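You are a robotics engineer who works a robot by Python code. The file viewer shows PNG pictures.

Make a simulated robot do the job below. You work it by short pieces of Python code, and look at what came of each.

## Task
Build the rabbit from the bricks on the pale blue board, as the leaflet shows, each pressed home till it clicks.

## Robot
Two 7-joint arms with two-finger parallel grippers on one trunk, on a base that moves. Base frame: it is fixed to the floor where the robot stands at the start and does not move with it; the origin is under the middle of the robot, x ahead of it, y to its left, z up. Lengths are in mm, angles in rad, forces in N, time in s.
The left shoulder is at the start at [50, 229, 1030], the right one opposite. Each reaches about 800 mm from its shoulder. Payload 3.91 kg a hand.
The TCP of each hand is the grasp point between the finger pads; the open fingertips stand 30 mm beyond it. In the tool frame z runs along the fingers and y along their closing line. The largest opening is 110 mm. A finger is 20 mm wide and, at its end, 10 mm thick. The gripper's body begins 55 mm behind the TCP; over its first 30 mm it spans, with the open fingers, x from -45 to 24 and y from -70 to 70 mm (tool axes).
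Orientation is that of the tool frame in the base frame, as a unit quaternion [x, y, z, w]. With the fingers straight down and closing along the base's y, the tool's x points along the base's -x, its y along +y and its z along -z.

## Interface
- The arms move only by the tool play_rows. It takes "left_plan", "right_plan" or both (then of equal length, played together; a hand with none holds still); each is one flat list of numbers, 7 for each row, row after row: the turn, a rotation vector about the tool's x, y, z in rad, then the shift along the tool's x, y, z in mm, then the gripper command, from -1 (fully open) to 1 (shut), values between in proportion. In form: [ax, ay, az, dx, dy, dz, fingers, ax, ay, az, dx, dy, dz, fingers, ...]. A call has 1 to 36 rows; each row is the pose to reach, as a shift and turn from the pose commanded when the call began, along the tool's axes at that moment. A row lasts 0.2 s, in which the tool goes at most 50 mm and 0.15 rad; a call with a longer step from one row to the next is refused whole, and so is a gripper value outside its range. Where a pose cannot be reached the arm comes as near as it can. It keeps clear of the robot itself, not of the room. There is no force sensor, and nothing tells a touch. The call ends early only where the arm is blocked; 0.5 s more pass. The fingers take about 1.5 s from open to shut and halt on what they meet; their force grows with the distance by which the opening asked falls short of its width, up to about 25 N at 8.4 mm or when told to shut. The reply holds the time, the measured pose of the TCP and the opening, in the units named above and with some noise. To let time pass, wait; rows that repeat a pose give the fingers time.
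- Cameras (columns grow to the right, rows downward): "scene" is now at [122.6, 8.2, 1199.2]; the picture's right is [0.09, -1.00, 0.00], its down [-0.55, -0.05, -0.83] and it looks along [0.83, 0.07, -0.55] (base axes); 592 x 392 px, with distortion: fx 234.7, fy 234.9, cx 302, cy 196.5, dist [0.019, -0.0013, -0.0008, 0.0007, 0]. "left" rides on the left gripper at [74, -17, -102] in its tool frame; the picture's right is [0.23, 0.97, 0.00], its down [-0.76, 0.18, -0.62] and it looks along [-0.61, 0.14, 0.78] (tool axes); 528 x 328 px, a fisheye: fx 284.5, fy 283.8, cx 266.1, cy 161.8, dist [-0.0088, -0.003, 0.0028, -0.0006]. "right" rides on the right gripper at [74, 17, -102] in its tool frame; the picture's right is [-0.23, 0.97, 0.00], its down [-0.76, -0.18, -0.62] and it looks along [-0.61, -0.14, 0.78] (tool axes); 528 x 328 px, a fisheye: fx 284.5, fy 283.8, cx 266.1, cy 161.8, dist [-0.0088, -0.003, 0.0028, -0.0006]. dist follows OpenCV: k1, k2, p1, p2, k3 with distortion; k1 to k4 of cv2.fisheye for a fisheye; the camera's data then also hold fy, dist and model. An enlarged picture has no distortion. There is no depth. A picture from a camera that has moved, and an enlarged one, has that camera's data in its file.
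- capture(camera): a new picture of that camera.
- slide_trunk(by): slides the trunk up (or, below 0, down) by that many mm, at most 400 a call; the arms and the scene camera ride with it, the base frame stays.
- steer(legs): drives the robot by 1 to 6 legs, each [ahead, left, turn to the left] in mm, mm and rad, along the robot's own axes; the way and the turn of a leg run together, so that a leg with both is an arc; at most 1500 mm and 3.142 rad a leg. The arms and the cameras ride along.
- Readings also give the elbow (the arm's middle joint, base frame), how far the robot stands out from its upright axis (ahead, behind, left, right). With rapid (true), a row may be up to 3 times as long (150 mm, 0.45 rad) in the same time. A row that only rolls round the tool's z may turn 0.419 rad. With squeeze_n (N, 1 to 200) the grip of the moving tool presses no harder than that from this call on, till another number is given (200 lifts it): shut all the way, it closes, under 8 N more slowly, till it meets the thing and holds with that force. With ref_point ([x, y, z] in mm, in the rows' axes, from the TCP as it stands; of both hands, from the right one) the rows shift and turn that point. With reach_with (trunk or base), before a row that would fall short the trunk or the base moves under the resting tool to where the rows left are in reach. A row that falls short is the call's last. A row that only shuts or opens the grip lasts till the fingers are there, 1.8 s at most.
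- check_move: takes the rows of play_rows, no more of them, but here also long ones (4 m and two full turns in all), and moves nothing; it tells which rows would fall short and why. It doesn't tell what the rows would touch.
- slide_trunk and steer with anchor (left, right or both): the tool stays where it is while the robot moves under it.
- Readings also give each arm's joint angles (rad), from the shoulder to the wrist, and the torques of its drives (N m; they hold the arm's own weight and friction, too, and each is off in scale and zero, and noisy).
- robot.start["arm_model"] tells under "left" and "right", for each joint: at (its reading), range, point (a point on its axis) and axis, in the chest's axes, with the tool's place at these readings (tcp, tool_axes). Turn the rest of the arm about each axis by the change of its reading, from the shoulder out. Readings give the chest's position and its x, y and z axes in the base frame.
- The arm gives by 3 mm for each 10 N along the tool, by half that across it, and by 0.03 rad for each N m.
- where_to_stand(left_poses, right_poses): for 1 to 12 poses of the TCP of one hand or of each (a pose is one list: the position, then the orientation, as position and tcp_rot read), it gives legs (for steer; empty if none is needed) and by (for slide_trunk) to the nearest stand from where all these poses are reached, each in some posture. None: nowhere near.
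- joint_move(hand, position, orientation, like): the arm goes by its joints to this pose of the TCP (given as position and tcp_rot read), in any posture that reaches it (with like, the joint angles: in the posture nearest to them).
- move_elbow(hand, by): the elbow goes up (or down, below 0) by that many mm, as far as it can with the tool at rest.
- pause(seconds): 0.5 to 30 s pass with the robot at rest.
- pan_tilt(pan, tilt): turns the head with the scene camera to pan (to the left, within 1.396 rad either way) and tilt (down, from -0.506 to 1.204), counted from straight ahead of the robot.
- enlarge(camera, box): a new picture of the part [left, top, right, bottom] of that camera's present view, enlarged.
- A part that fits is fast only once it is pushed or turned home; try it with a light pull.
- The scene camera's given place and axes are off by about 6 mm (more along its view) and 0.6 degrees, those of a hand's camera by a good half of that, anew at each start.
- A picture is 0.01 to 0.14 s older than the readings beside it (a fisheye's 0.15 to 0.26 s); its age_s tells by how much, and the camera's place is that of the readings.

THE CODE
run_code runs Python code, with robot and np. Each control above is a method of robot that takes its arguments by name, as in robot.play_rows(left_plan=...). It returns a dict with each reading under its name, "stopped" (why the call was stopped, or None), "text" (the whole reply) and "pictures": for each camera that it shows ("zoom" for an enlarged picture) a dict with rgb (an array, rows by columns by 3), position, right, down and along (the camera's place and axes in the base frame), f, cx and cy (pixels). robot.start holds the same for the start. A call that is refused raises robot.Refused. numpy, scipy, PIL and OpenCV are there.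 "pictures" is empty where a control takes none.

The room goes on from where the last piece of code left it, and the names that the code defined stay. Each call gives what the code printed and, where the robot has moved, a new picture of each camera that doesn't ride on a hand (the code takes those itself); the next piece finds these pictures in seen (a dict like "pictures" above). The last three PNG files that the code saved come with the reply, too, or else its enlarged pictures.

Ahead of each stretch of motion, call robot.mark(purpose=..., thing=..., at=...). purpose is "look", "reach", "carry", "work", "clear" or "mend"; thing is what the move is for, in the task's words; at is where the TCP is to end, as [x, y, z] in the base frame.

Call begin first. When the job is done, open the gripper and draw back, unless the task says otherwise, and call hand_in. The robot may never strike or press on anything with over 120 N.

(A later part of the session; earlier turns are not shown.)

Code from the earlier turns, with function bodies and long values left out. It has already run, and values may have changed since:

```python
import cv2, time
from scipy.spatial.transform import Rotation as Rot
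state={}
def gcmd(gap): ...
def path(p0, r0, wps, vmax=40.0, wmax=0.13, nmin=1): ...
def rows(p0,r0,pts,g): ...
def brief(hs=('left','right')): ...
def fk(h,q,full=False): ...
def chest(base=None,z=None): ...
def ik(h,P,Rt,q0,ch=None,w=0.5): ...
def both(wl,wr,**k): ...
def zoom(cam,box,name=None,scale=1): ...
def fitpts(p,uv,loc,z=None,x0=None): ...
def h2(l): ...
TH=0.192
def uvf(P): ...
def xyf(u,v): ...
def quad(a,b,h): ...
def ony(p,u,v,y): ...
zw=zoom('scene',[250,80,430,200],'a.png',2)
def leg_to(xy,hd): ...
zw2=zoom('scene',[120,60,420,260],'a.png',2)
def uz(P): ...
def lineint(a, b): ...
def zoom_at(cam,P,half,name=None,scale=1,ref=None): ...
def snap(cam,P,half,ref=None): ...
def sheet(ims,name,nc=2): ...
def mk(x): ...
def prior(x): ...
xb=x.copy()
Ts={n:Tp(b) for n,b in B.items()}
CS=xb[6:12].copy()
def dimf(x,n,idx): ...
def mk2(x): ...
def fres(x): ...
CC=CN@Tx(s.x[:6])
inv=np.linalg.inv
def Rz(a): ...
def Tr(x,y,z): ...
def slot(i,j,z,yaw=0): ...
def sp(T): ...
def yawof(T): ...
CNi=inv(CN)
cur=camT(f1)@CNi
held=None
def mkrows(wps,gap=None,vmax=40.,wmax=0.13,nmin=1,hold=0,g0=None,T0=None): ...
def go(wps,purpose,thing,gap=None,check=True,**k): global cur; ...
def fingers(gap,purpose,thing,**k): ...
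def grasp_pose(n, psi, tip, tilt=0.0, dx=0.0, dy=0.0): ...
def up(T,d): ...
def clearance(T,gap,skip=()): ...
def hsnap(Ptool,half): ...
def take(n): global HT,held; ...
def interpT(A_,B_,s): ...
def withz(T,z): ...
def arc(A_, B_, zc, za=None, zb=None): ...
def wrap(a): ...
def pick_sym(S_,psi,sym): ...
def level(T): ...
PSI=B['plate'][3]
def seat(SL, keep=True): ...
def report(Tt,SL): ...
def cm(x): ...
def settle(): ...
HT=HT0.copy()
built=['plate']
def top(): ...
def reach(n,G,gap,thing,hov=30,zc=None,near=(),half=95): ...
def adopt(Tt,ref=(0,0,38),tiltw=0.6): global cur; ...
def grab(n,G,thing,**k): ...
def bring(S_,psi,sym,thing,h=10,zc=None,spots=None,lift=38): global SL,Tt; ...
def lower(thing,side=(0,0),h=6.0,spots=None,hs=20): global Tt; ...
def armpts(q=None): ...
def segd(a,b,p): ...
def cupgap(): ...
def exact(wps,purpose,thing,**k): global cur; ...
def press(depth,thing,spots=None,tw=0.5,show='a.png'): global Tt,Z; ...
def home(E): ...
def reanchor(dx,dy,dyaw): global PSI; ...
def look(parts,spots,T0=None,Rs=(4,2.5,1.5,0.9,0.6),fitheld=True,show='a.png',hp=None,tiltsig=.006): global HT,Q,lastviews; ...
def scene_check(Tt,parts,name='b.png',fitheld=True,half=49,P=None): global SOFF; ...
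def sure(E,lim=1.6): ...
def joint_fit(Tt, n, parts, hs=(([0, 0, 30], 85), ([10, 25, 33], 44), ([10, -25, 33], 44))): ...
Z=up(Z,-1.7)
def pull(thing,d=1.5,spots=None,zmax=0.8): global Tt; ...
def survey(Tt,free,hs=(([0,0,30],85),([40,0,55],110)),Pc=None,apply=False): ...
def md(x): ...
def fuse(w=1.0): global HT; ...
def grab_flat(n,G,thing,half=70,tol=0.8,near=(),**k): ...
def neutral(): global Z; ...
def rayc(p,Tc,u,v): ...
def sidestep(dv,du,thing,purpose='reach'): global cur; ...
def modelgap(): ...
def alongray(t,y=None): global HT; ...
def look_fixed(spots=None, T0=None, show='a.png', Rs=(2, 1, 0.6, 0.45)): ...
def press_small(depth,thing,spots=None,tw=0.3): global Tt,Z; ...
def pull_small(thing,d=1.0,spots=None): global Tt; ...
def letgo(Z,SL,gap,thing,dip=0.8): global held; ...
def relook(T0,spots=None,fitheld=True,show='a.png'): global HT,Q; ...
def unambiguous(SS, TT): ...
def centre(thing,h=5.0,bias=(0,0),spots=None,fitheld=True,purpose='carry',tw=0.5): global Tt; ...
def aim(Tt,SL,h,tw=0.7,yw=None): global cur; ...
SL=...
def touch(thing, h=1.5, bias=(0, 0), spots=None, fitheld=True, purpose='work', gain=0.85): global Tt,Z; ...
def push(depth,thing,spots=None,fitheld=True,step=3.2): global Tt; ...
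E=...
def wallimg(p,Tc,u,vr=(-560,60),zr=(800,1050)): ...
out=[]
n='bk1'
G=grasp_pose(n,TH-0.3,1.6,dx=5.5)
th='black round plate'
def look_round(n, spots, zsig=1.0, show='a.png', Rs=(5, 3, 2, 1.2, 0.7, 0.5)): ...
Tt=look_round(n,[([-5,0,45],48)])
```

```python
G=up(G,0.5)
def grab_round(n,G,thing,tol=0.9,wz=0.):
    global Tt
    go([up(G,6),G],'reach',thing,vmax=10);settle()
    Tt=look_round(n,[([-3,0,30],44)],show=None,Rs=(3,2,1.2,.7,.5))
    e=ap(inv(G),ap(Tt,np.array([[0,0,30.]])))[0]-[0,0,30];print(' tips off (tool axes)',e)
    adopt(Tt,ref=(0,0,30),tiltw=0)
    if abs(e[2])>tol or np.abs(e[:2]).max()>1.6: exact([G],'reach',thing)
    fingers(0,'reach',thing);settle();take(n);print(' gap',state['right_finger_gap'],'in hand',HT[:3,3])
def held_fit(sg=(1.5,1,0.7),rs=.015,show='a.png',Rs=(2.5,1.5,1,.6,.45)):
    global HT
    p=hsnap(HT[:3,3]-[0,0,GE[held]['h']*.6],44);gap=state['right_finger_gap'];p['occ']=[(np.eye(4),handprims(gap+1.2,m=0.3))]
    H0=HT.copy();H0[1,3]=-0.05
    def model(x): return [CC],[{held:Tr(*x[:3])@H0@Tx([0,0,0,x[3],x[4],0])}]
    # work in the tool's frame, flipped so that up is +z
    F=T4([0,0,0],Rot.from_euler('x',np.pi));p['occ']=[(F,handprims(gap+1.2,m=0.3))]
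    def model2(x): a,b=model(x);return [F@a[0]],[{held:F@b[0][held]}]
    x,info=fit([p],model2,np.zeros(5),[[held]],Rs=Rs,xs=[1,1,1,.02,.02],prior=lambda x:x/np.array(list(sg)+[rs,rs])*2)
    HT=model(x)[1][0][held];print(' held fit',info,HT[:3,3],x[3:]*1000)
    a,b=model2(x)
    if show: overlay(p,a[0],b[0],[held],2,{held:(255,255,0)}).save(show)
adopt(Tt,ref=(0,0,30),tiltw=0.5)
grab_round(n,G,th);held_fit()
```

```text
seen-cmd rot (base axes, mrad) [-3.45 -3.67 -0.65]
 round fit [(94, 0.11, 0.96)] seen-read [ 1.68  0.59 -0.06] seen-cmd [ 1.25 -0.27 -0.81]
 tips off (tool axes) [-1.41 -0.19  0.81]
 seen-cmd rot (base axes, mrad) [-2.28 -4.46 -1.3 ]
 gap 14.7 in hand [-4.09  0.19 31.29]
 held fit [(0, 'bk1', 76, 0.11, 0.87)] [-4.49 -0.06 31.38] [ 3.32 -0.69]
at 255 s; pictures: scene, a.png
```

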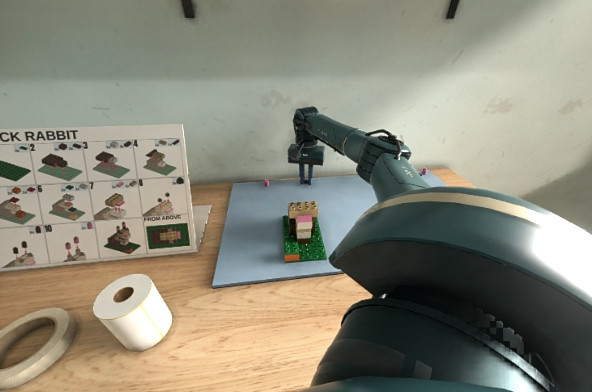

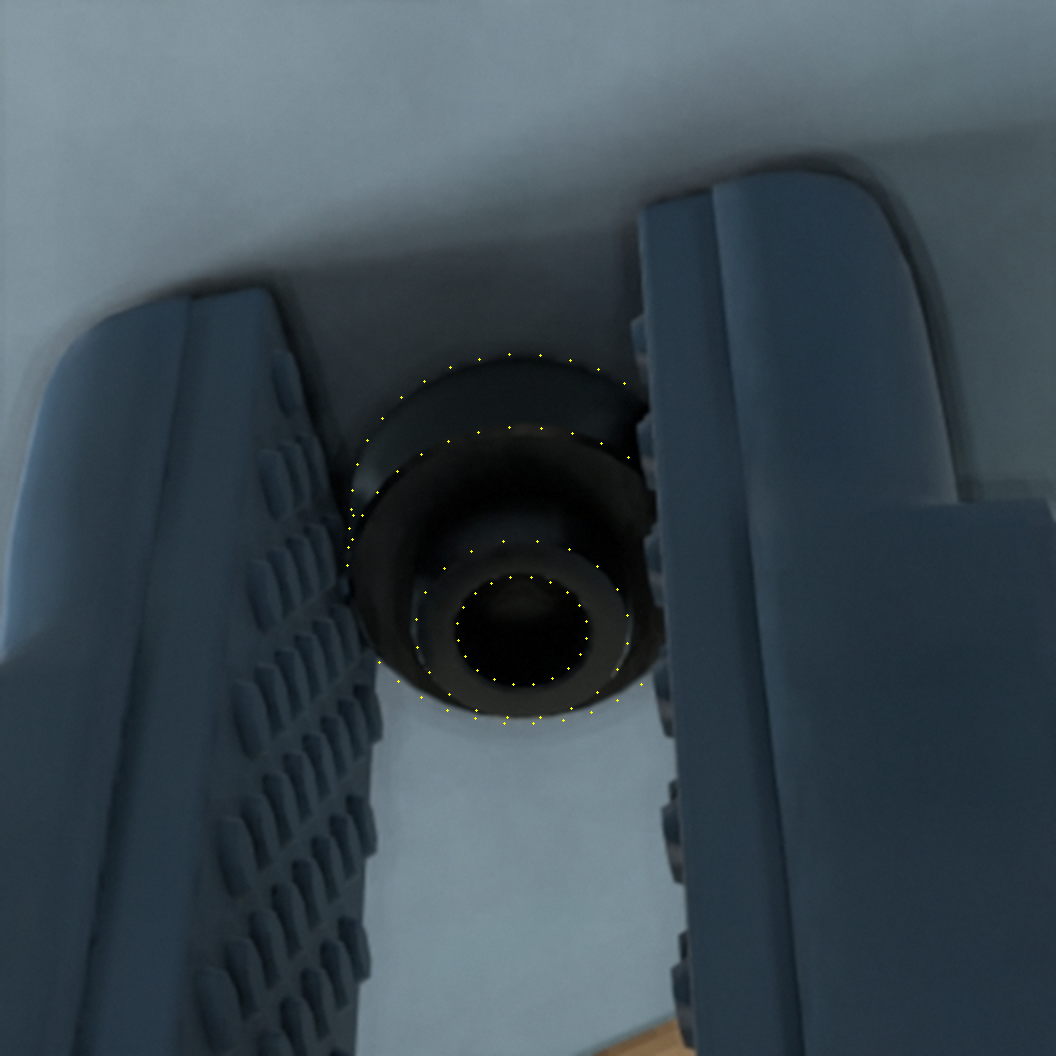

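```python
SPR=[([0,0,32],70),([15,0,70],120)]
def bring_round(S_,psi,thing,h=12,zc=None):
    global SL,Tt
    SL=pick_sym(S_,psi,360);H=up(seat(SL,False),h)
    zc=zc or max(top()+14+HT[2,3],H[2,3]+12)
    go(arc(cur,H,zc),'carry',thing);settle();brief(['right'])
    held_fit(sg=(.7,.5,.4),show='c.png',Rs=(1.2,.8,.5))
    Tt=look(built,SPR,T0=cur,Rs=(5,3,2,1.2,.7,.5),fitheld=False,show=None)
    vs,Tc,TT,nm=lastviews;sheet([overlay(p,Tc[0],TT[0],built+[held],1.3,{held:(255,255,0)}) for p in vs],'a.png')
    print(' in plate axes',Ts['plate'][:3,:3].T@((Tt@HT)[:3,3]-SL[:3,3]))
bring_round(slot(6,1,108.8+.8),PSI-np.pi/4,th)
scene_check(Tt,built);print(clearance(seat(SL,False),15.6))
```

```text
right [734.   56.3 921.4] yaw -0.607 z-axis [0.001, -0.004, -1.0] gap 14.7 q [1.278, 1.475, -0.97, 2.128, -1.429, 1.85, -0.857] elbow [744.8, -228.3, 1027.7]
t 258.2 stopped None base [236.6, -30.9, 1.012] chest z 1029.1 out [452.0, 295.0, 595.0, 600.0]
 held fit [(0, 'bk1', 77, 0.1, 0.83)] [-4.57 -0.06 31.41] [3.55 0.42]
 fit q 0.82 (n 2224) held 1.00 | seen-read [-0.11  2.22  0.64] [-3.21  1.8  -9.93] | seen-cmd [-1.51  3.21 -2.11]
 in plate axes [-0.73  3.49  9.86]
 scene q 0.84: held is off by [0.15 0.46 0.28] [(0, 'bk1', 17, 0.08, 0.94)]
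{'tile': 14.3, 'tan1': 1.2}
at 258 s; pictures: scene, c.png, a.png, b.png
```

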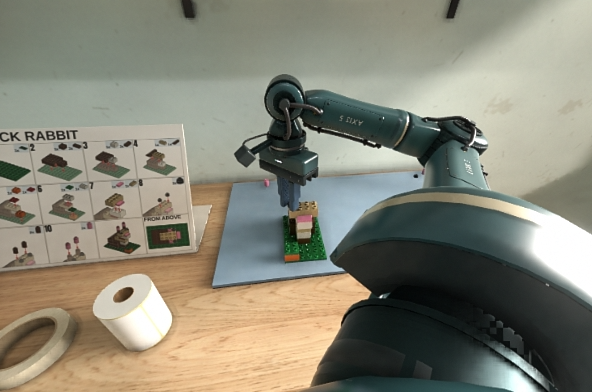

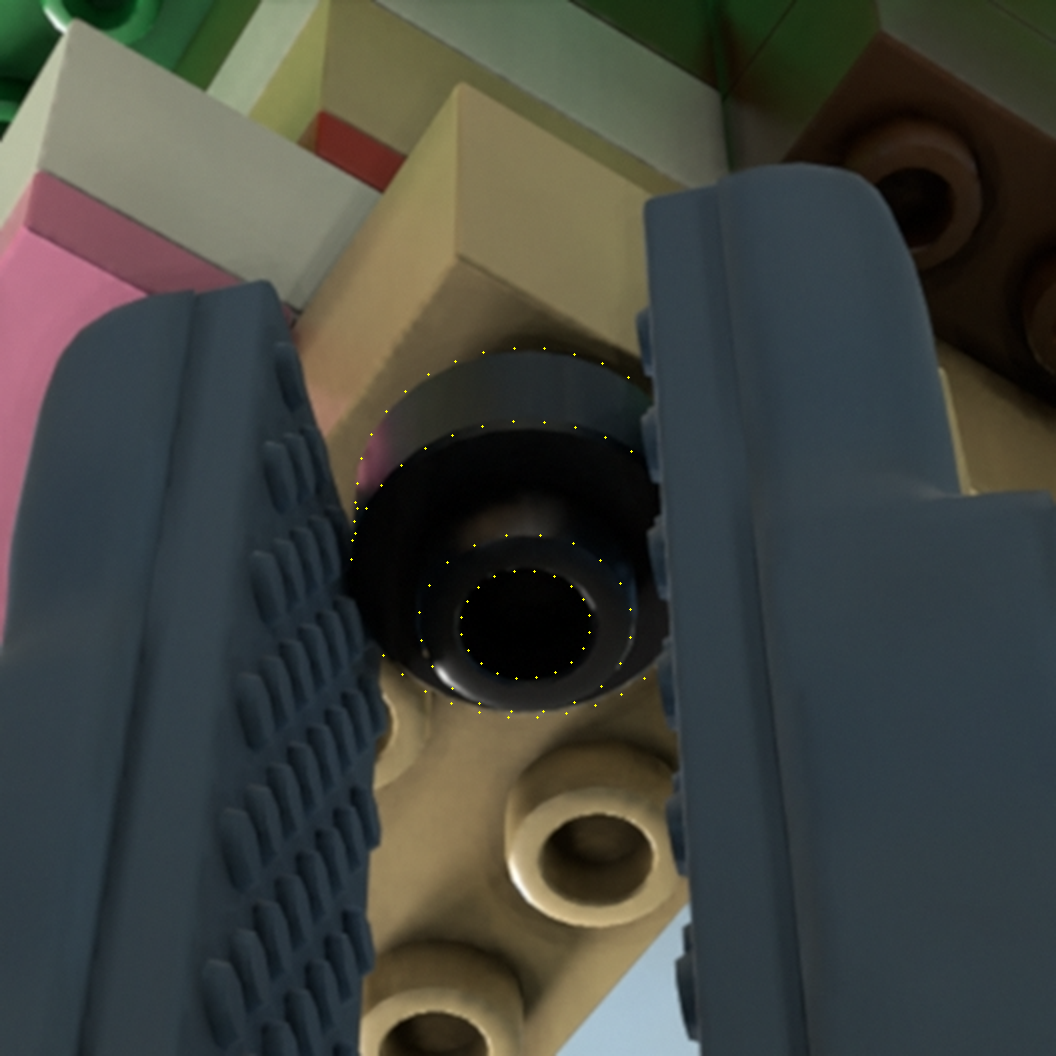

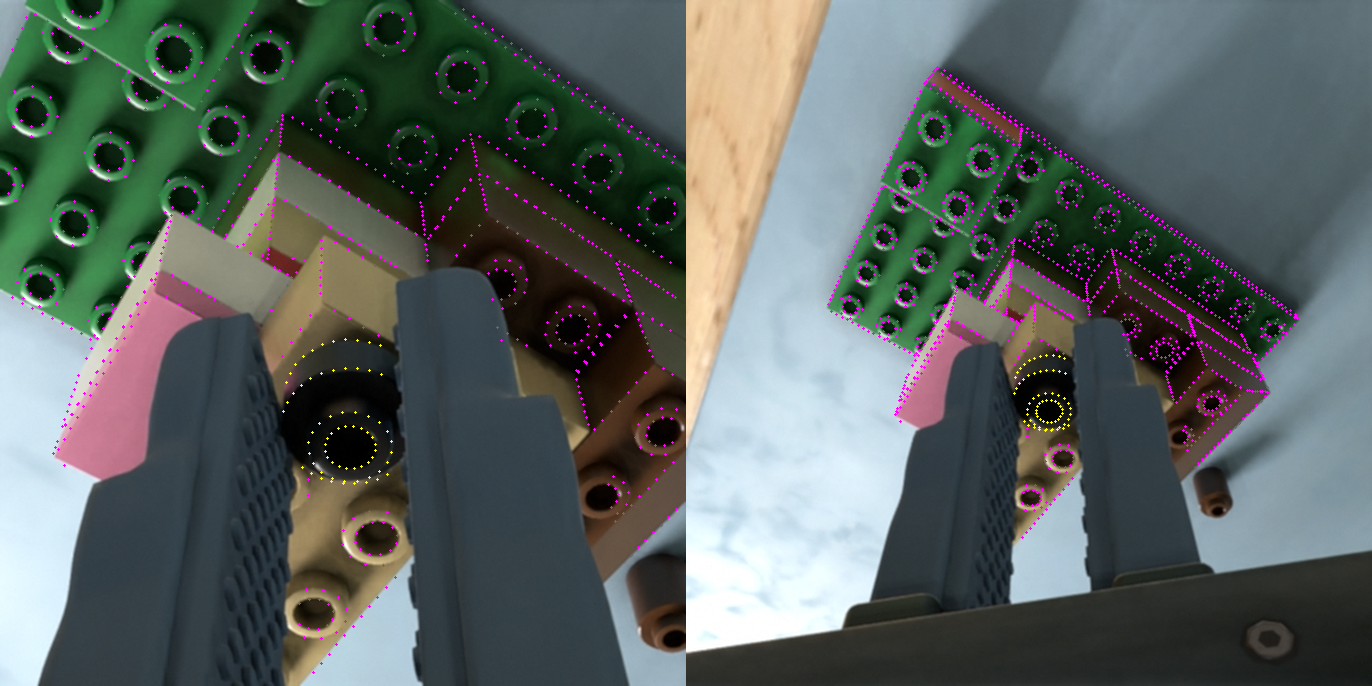

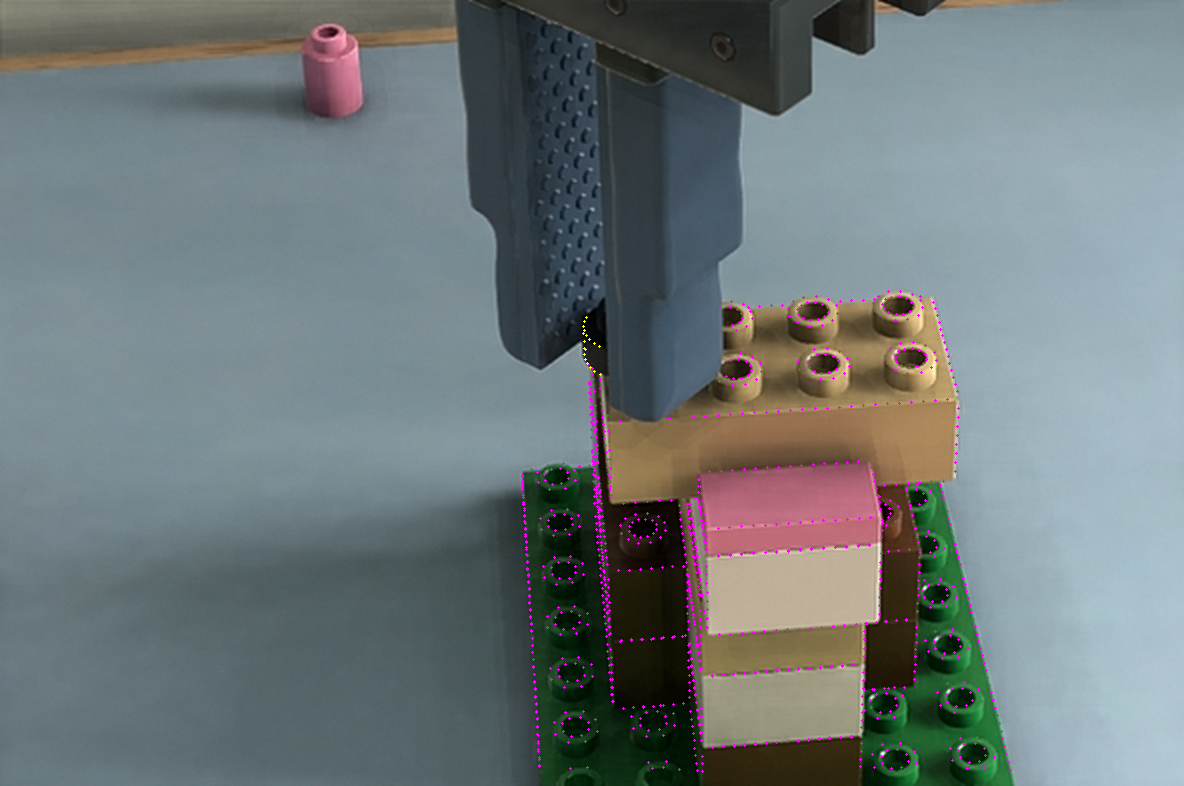

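```python
def pl(): 
    e=Ts['plate'][:3,:3].T@((Tt@HT)[:3,3]-SL[:3,3]);print(' in plate axes',e);return e
def look_top(T0,local=('tan1','tile'),show='a.png',Rs=(1.5,1,.6,.45)):
    T=look(built,SPR,T0=T0,Rs=Rs,fitheld=False,show=None)
    vs=[lastviews[0][0],hsnap(HT[:3,3],44)];gap=state['right_finger_gap']
    def model(x):
        T2=Tr(*x)@T
        for p in vs: p['occ']=[(T2,handprims(gap))]
        return [T2@CC]*2,[{**Ts,held:T2@HT}]*2
    d=(T@HT)[:3,3]-(T@CC)[:3,3];d/=np.linalg.norm(d)
    x,info=fit(vs,model,np.zeros(3),[list(local)]*2,Rs=(.9,.6,.45),prior=lambda x:np.r_[x/.6,x@d/.08])
    print(' local shift',x,[i[1:] for i in info]);Tc,TT=model(x)
    if show: sheet([overlay(p,Tc[0],TT[0],built+[held],1.3,{held:(255,255,0)}) for p in vs],show)
    return Tr(*x)@T
alongray(-0.9,y=-0.05);print(HT[:3,3])
exact([aim(Tt,SL,5.6,tw=0)],'carry',th);settle()
Tt=look_top(cur);pl();scene_check(Tt,built);
```

```text
[-4.12 -0.05 30.64]
 fit q 0.86 (n 1998) held 1.00 | seen-read [ 1.38  1.94 -1.03] [ -5.53   2.07 -10.19] | seen-cmd [ 0.02 -0.38 -0.08]
 local shift [-0.07 -0.07  0.08] [('tan1', 83, 0.1, 0.82), ('tile', 15, 0.11, 0.87), ('tan1', 53, 0.08, 0.89), ('tile', 14, 0.08, 1.0)]
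 in plate axes [-0.11 -0.42  5.6 ]
 scene q 0.85: held is off by [-0.05  0.12 -0.04] [(0, 'bk1', 19, 0.13, 0.79)]
at 259 s; pictures: scene, a.png, b.png
```

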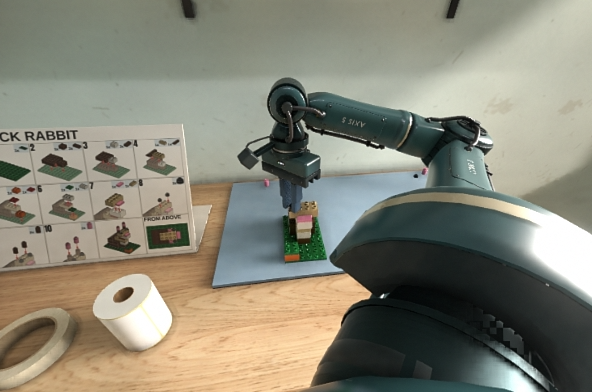

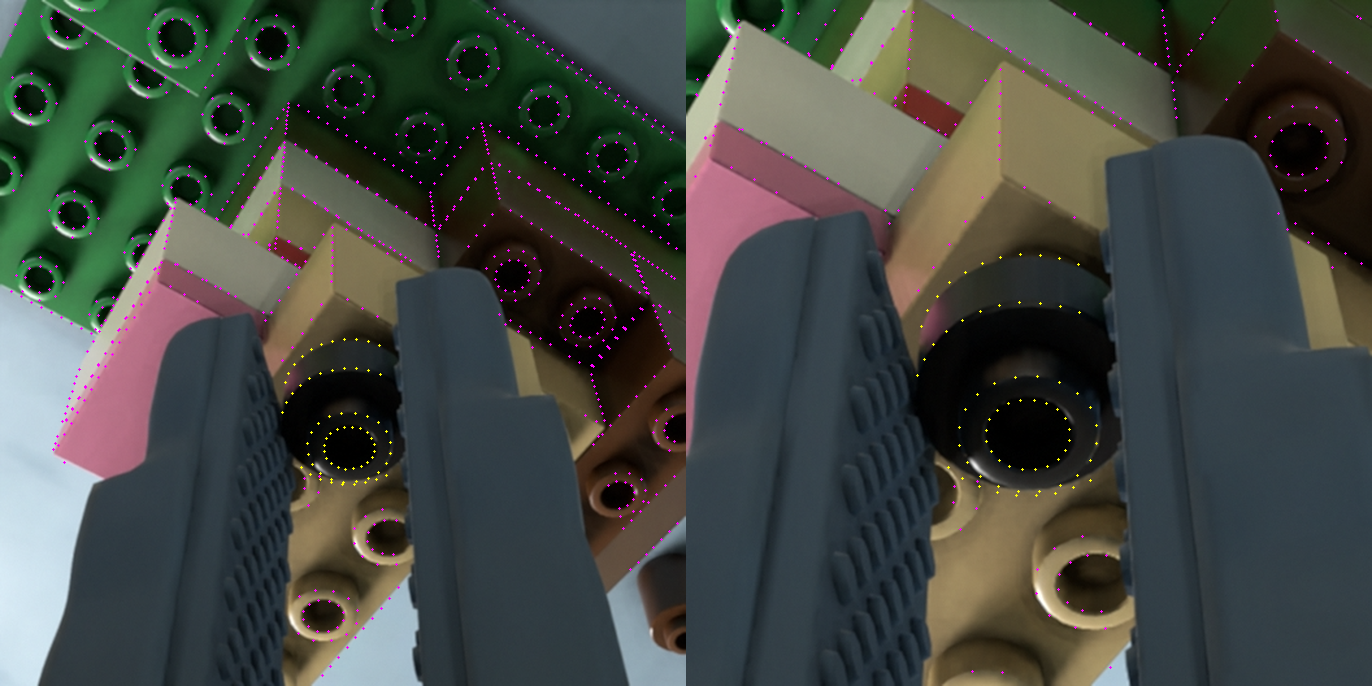

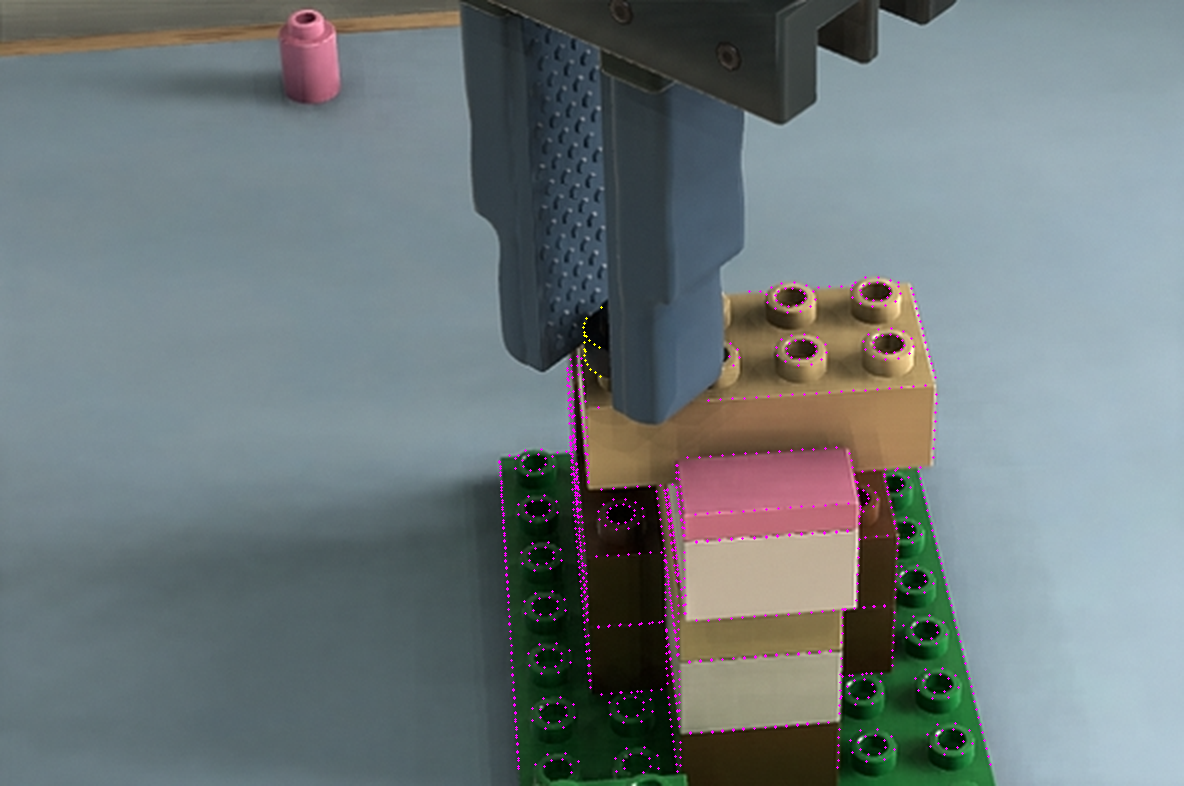

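```python
E=touch(th,h=1.5,spots=SPR,fitheld=False,gain=1.0);pl()
Tt=look_top(Tt);pl()
```

```text
fit q 0.82 (n 2193) held 1.00 | seen-read [0.34 1.29 0.46] [ -3.78   1.31 -13.57] | seen-cmd [0.12 0.23 1.23]
 part in slot frame: xyz [0.02 0.31 2.73] rot mrad [ 9.17 -0.75 15.5 ]
 in plate axes [0.21 0.23 2.73]
 fit q 0.83 (n 2198) held 1.00 | seen-read [0.34 1.27 0.46] [ -3.95   1.42 -13.67] | seen-cmd [0.12 0.21 1.23]
 local shift [-0.05 -0.08  0.1 ] [('tan1', 72, 0.1, 0.88), ('tile', 13, 0.11, 0.85), ('tan1', 45, 0.07, 0.91), ('tile', 10, 0.07, 1.0)]
 in plate axes [0.14 0.14 2.83]
at 261 s; pictures: scene, a.png
```

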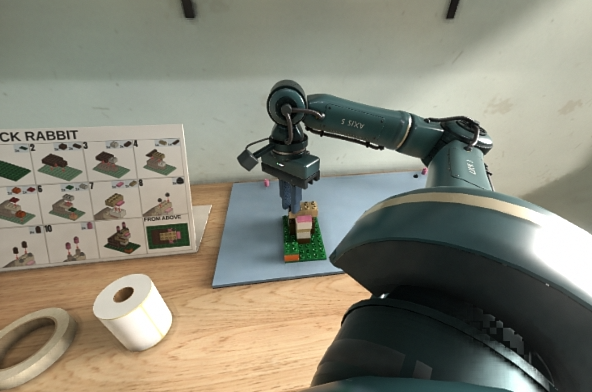

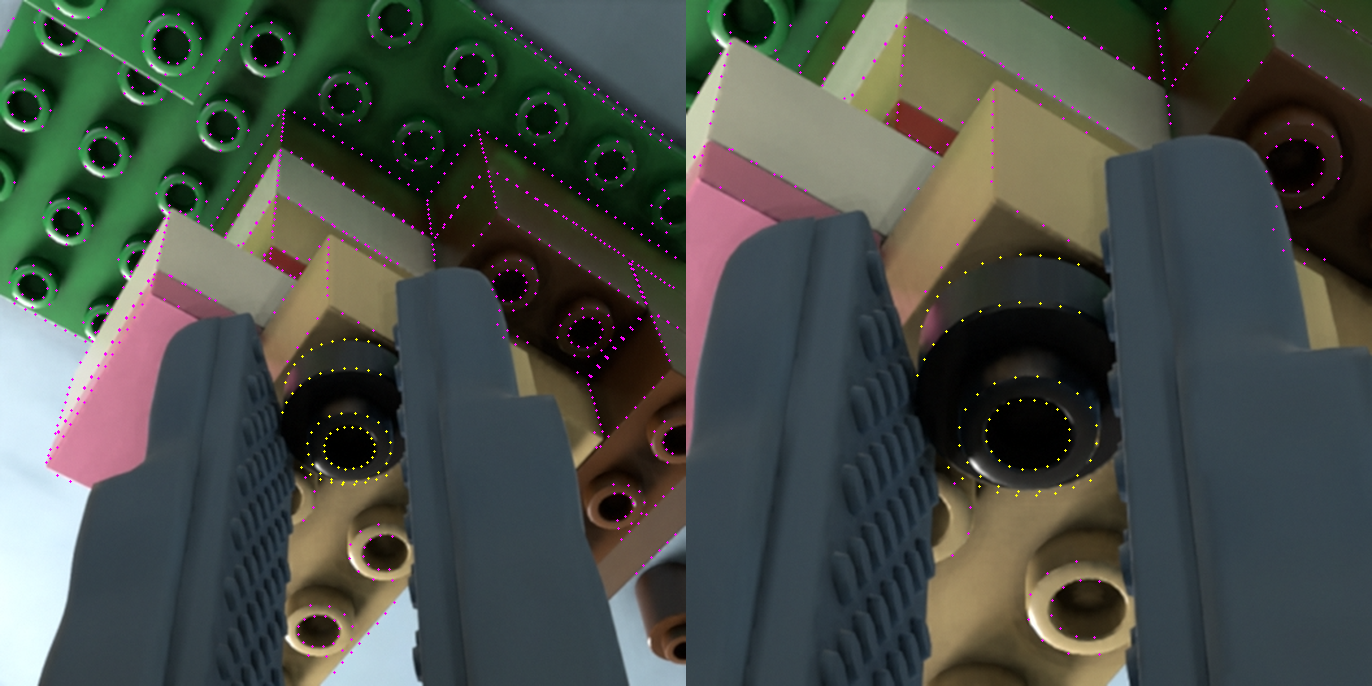

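```python
E=push(3.5,th,spots=SPR,fitheld=False);Tt=look_top(Tt);pl();print(state['right_finger_gap'])
h_=HT.copy();held_fit(sg=(.7,.5,.4),show='c.png',Rs=(1.2,.8,.5));HT=h_
```

```text
[3.87, 3.01, 3.09, -0.63, -0.46, -0.23, -0.06]
 fit q 0.82 (n 2177) held 1.00 | seen-read [-0.26  2.44 -1.38] [ -3.17   1.23 -13.49] | seen-cmd [0.17 0.24 3.54]
 part in slot frame: xyz [0.04 0.33 0.04] rot mrad [ 8.8  -0.06 15.59]
 fit q 0.83 (n 2174) held 1.00 | seen-read [-0.26  2.42 -1.38] [ -3.24   1.31 -13.57] | seen-cmd [0.17 0.23 3.54]
 local shift [-0.06 -0.12  0.1 ] [('tan1', 69, 0.1, 0.88), ('tile', 10, 0.07, 0.8), ('tan1', 44, 0.08, 0.98), ('tile', 7, 0.05, 1.0)]
 in plate axes [0.16 0.12 0.13]
14.7
 held fit [(0, 'bk1', 78, 0.08, 0.9)] [-4.01  0.02 30.73] [1.   6.21]
at 262 s; pictures: scene, a.png, c.png
```

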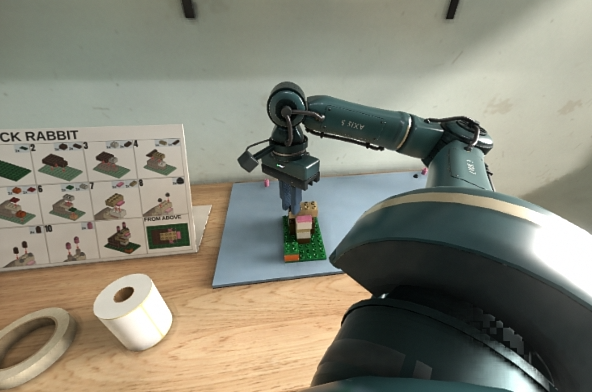

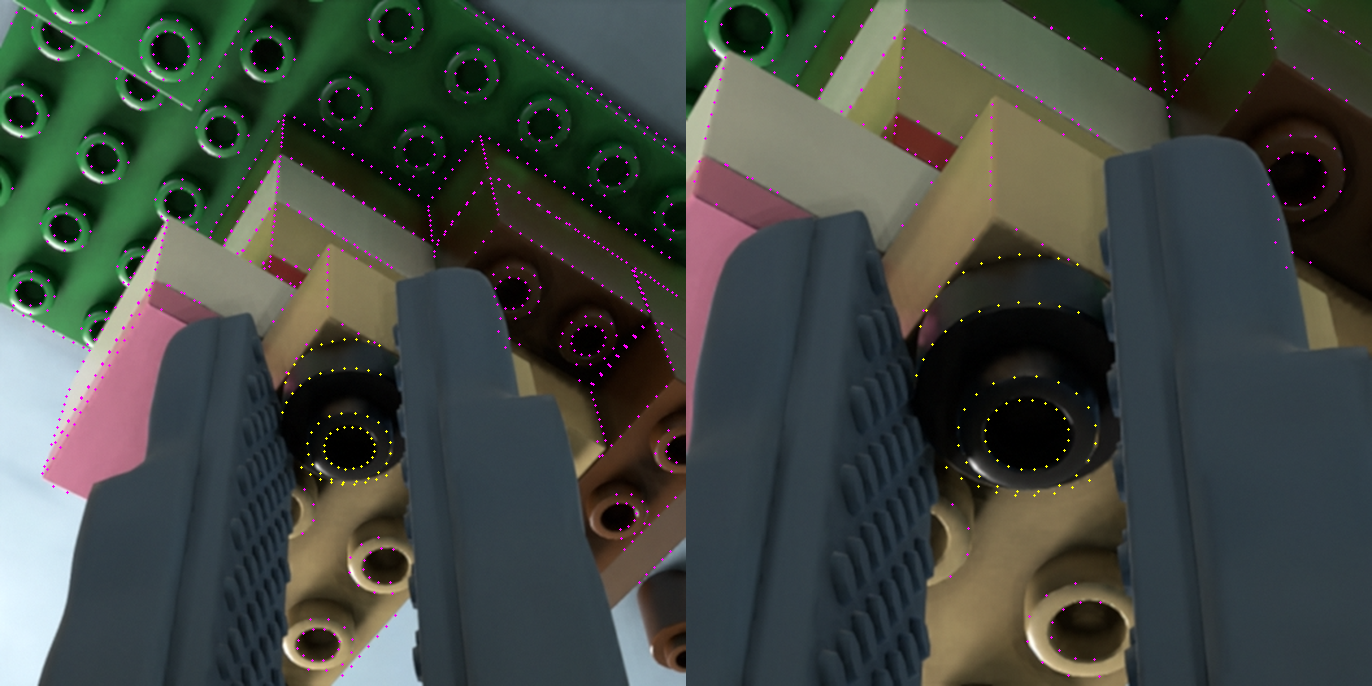

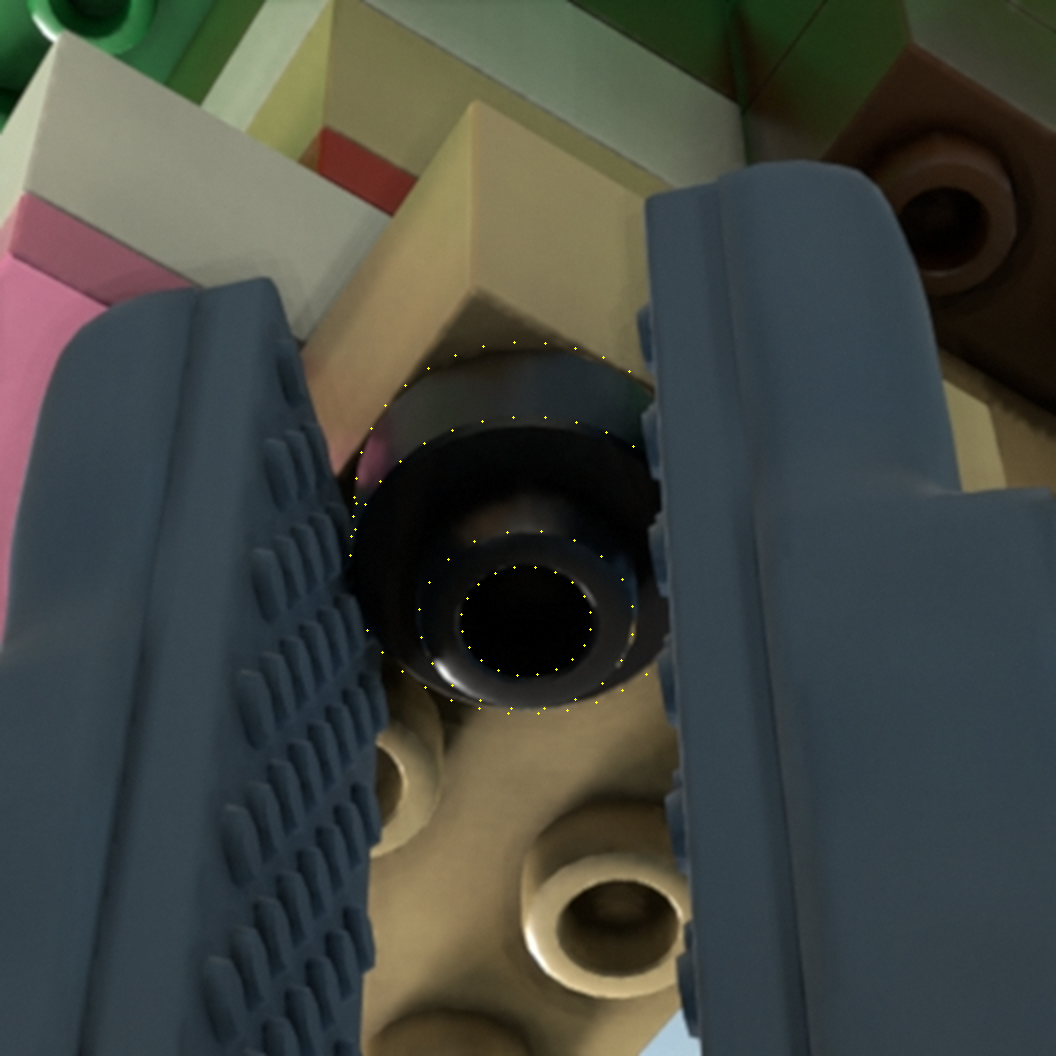

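```python
neutral();ok=pull_small(th,d=0.9,spots=SPR)
print(ok,clearance(Z,24,skip=()),clearance(Z,20))
```

```text
fit q 0.83 (n 2180) held 1.00 | seen-read [-1.28  1.48 -0.39] [ -4.07  -2.57 -14.45] | seen-cmd [ 0.05  0.29 -0.9 ]
 part in slot frame: xyz [0.05 0.28 0.15] rot mrad [ 7.34 -4.66 16.91]
 HOLDS
True {'tile': 13.6, 'tan1': 0.8} {'tile': 13.6, 'tan1': 0.8}
at 263 s; pictures: scene, c.png
```

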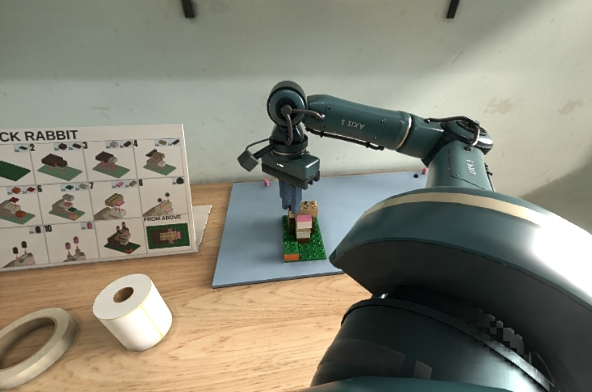

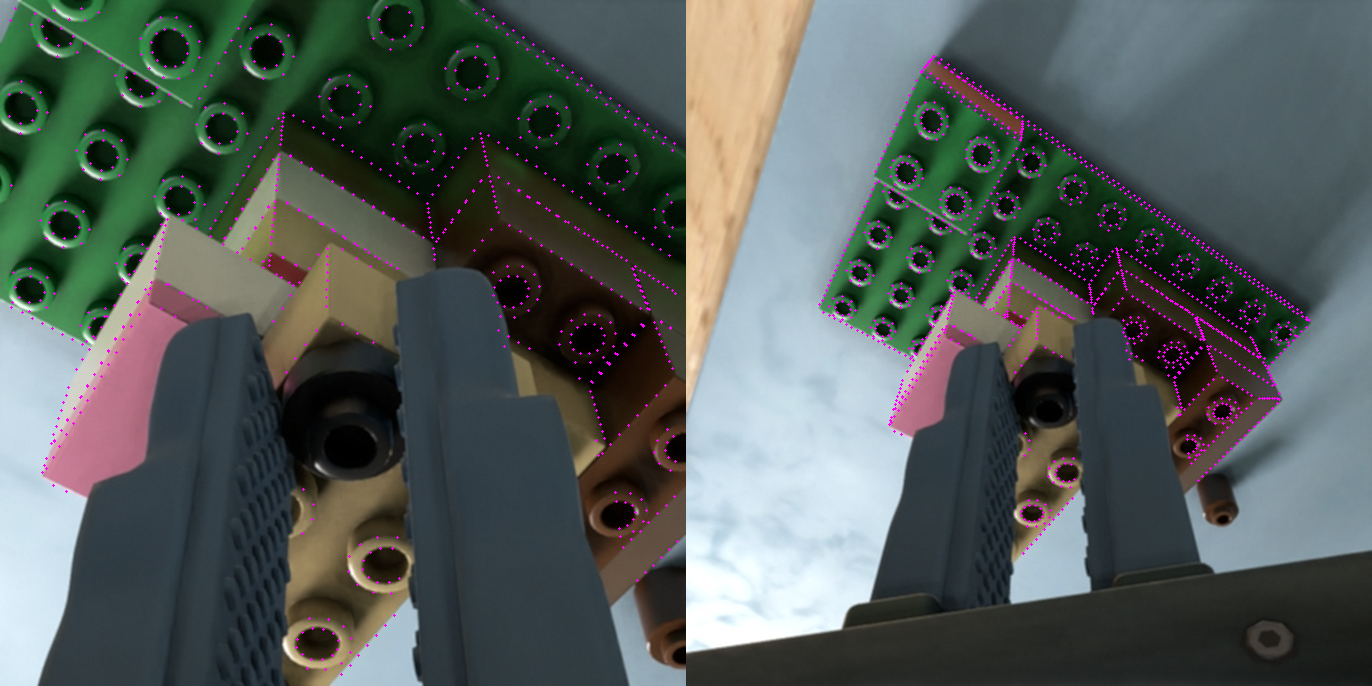

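```python
letgo(Z,SL,22,th,dip=1.5)
go([up(Z,8),up(Z,42)],'clear',th,gap=32,g0=1);settle()
Tt=look(built,SPR,T0=cur,Rs=(4,2.5,1.5,.9,.6),fitheld=False,show='a.png')
brief(['right'])
```

```text
fit q 0.79 (n 2408) held 1.00 | seen-read [0.97 1.65 0.36] [ -6.12   0.51 -13.69] | seen-cmd [0.01 0.82 0.18]
right [736.7  52.2 952.6] yaw -0.614 z-axis [0.003, -0.003, -1.0] gap 31.7 q [1.326, 1.442, -0.909, 2.087, -1.384, 1.955, -0.845] elbow [746.2, -219.6, 1028.3]
t 265.9 stopped None base [236.6, -30.9, 1.012] chest z 1030.1 out [452.0, 295.0, 595.0, 599.0]
at 266 s; pictures: scene, a.png
```

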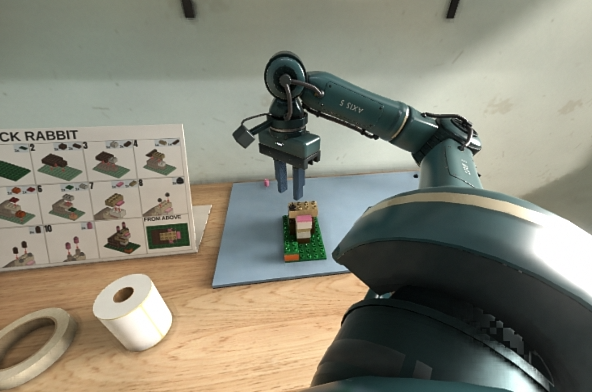

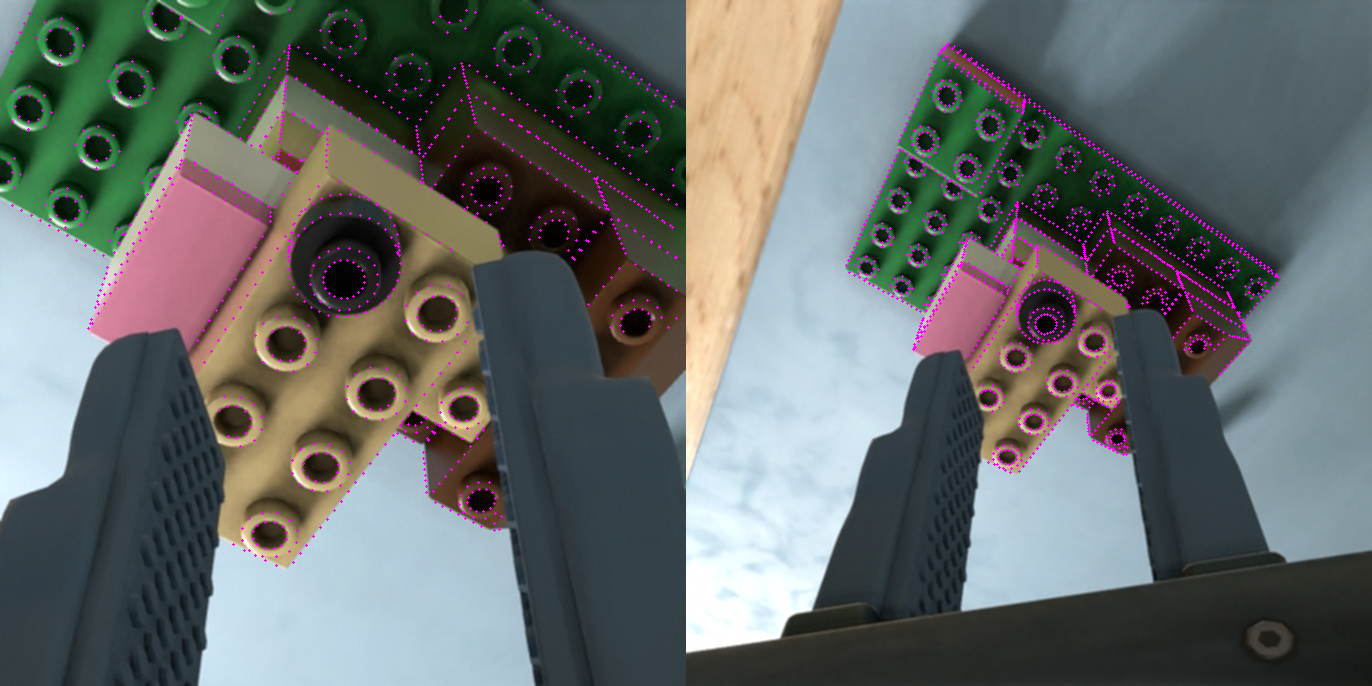

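```python
_=survey(Tt,['bk1','tan1'],hs=SPR,Pc=Ts['bk1'][:3,3]-[0,0,20])
sidestep(-265,-2,'black round plate (second eye)');brief(['right']);print(modelgap(),cupgap())
```

```text
bk1 [0.16 0.28 0.2 ] [(86, 0.09, 0.81), (81, 0.23, 0.62), (86, 0.22, 0.66)]
  tan1 [ 0.05  0.15 -0.01] [(216, 0.08, 0.93), (214, 0.13, 0.81), (240, 0.11, 0.82)]
stopped None base uv [ 225.42 -345.97] 1.015 shoulder [ 428.04 -461.91] {'pur': 390, 'pk1': 730, 'bc1': 535, 'pk2': 611, 'bc2': 332, 'bk2': 585}
right [ 784.3 -207.9  953.3] yaw -0.611 z-axis [0.001, -0.003, -1.0] gap 31.7 q [1.326, 1.442, -0.909, 2.087, -1.384, 1.953, -0.845] elbow [796.4, -484.9, 1028.2]
t 268.8 stopped None base [287.3, -296.6, 1.015] chest z 1029.2 out [452.0, 295.0, 595.0, 599.0]
291 127
at 269 s; pictures: scene, 960_zoom.png, 962_zoom.png, 964_zoom.png
```

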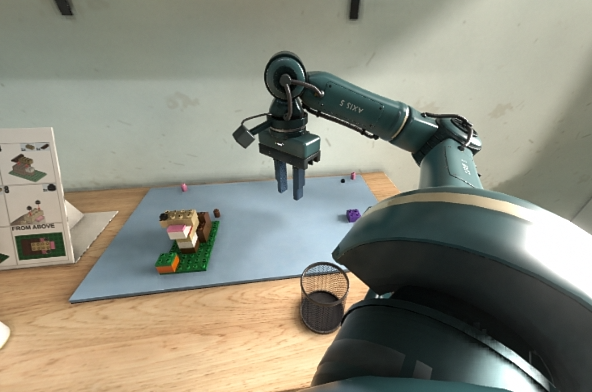

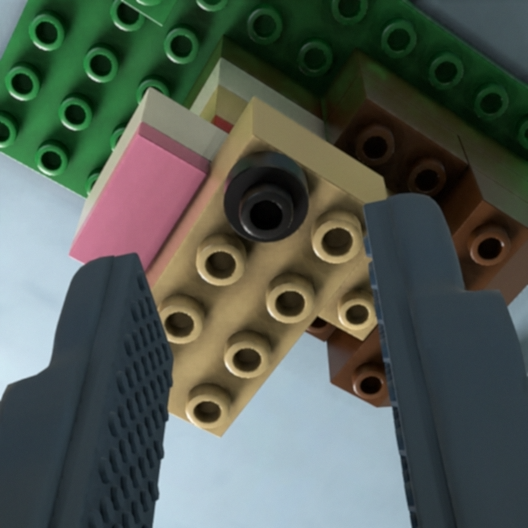

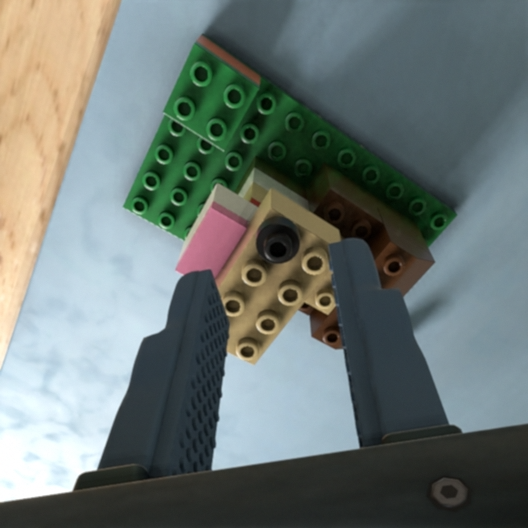

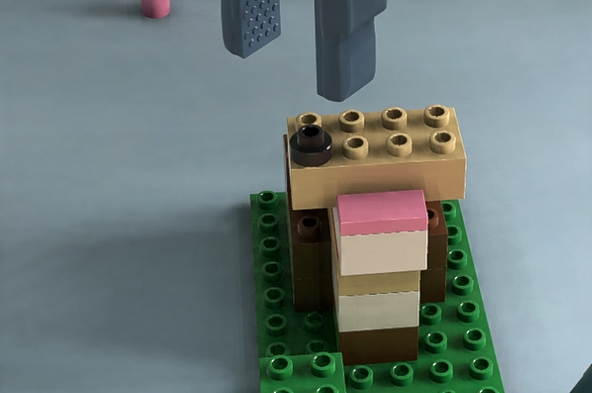

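```python
n='bk2';th='black round plate (second eye)'
for k in ['bk2','pk2','bc1','bc2','pk1']: Ts[k]=T4(Ts[k][:3,3])
sv=snap('scene',Ts[n][:3,3]+[10,-15,0],49)
Tc=camT(sv)@Tx(CS)
overlay(sv,Tc,Ts,['bk2','pk2'],2).save('a.png')
sv2=snap('scene',Ts['tan1'][:3,3]+[20,0,-40],60)
overlay(sv2,camT(sv2)@Tx(CS),Ts,built+['bc1'],2).save('b.png')
G=grasp_pose(n,TH-0.15,2.1,dx=5.5);print(G[:3,3],clearance(G,32,skip=(n,)))
w=arc(cur,up(G,18),cur[2,3]);print([x[:3,3] for x in w])
print(robot.check_move(right_plan=mkrows([up(cur,-1),withz(interpT(cur,G,.8),870),up(G,40),up(G,18),G],32)[0])['text'])
```

```text
[1087.69 -356.77  802.43] {'pk2': 12.8}
[array([ 811.23, -221.12,  953.3 ]), array([1060.76, -343.55,  953.3 ]), array([1087.69, -356.77,  939.3 ]), array([1087.69, -356.77,  820.43])]
every row is in reach
at 269 s; pictures: scene, a.png, b.png
```

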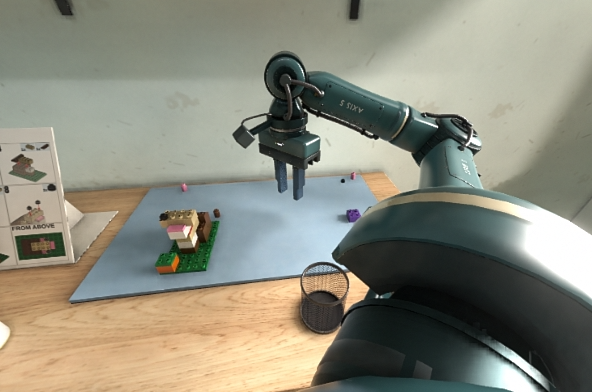

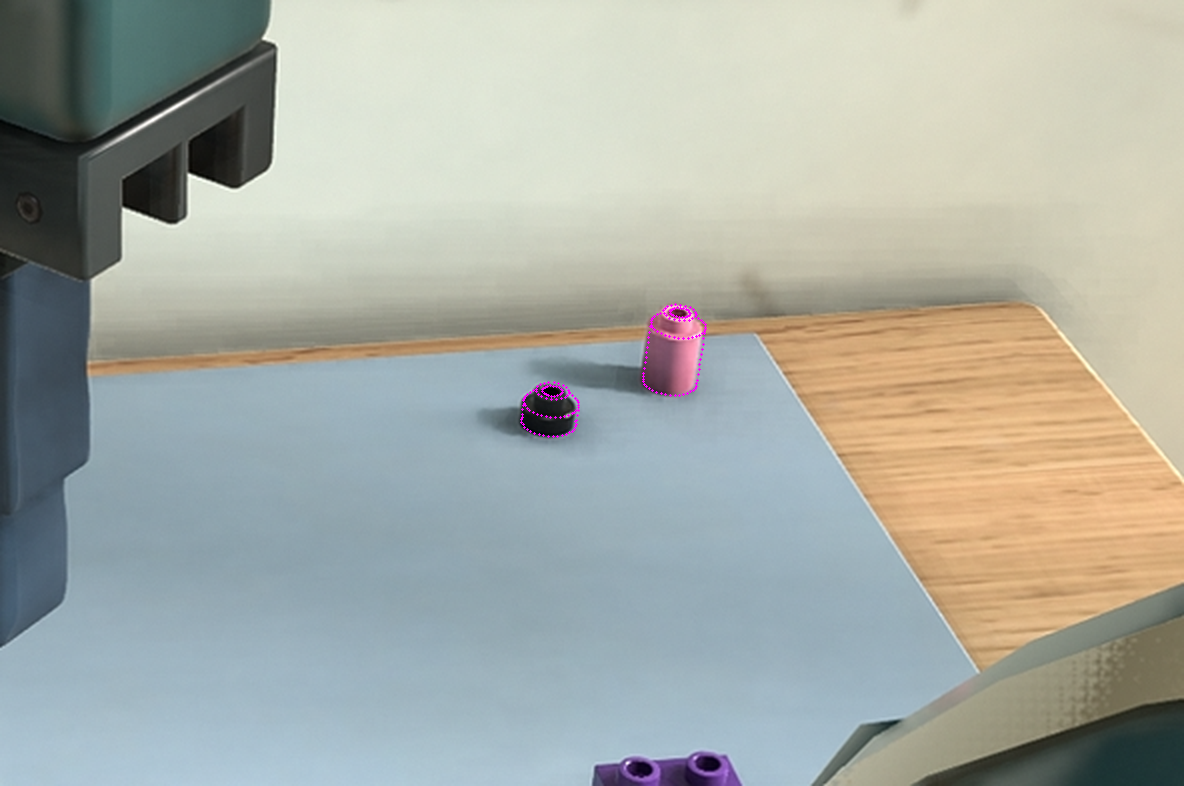

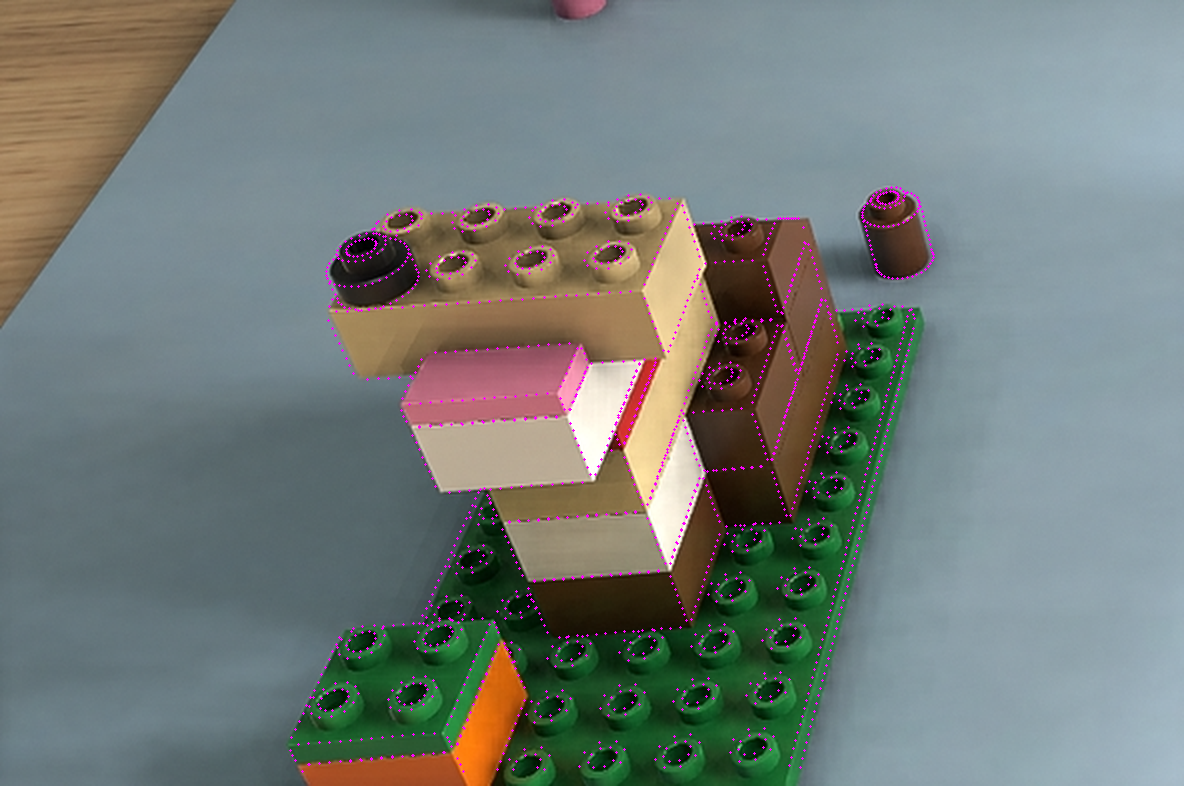

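```python
w1=interpT(cur,up(G,60),.85);w1[:3,:3]=G[:3,:3]
go([w1,up(G,42),up(G,18)],'reach',th,gap=32);settle();brief(['right'])
Tt=look_round(n,[([-5,0,45],48)]);print(ap(inv(G),ap(Tt,np.array([[0,0,30.]])))[0]-[0,0,30],cupgap())
```

```text
right [1088.4 -357.   817. ] yaw 0.040 z-axis [0.002, -0.006, -1.0] gap 31.7 q [1.121, 1.335, -0.972, 0.764, -1.763, 1.606, -2.77] elbow [803.8, -456.0, 1000.8]
t 272.7 stopped None base [287.3, -296.6, 1.015] chest z 1029.2 out [452.0, 295.0, 595.0, 765.0]
 round fit [(86, 0.11, 0.94)] seen-read [ 4.2  -2.38 -0.23] seen-cmd [ 4.83 -2.67 -1.85]
[ -4.65  -3.01 -16.16] 115
at 273 s; pictures: scene, a.png
```

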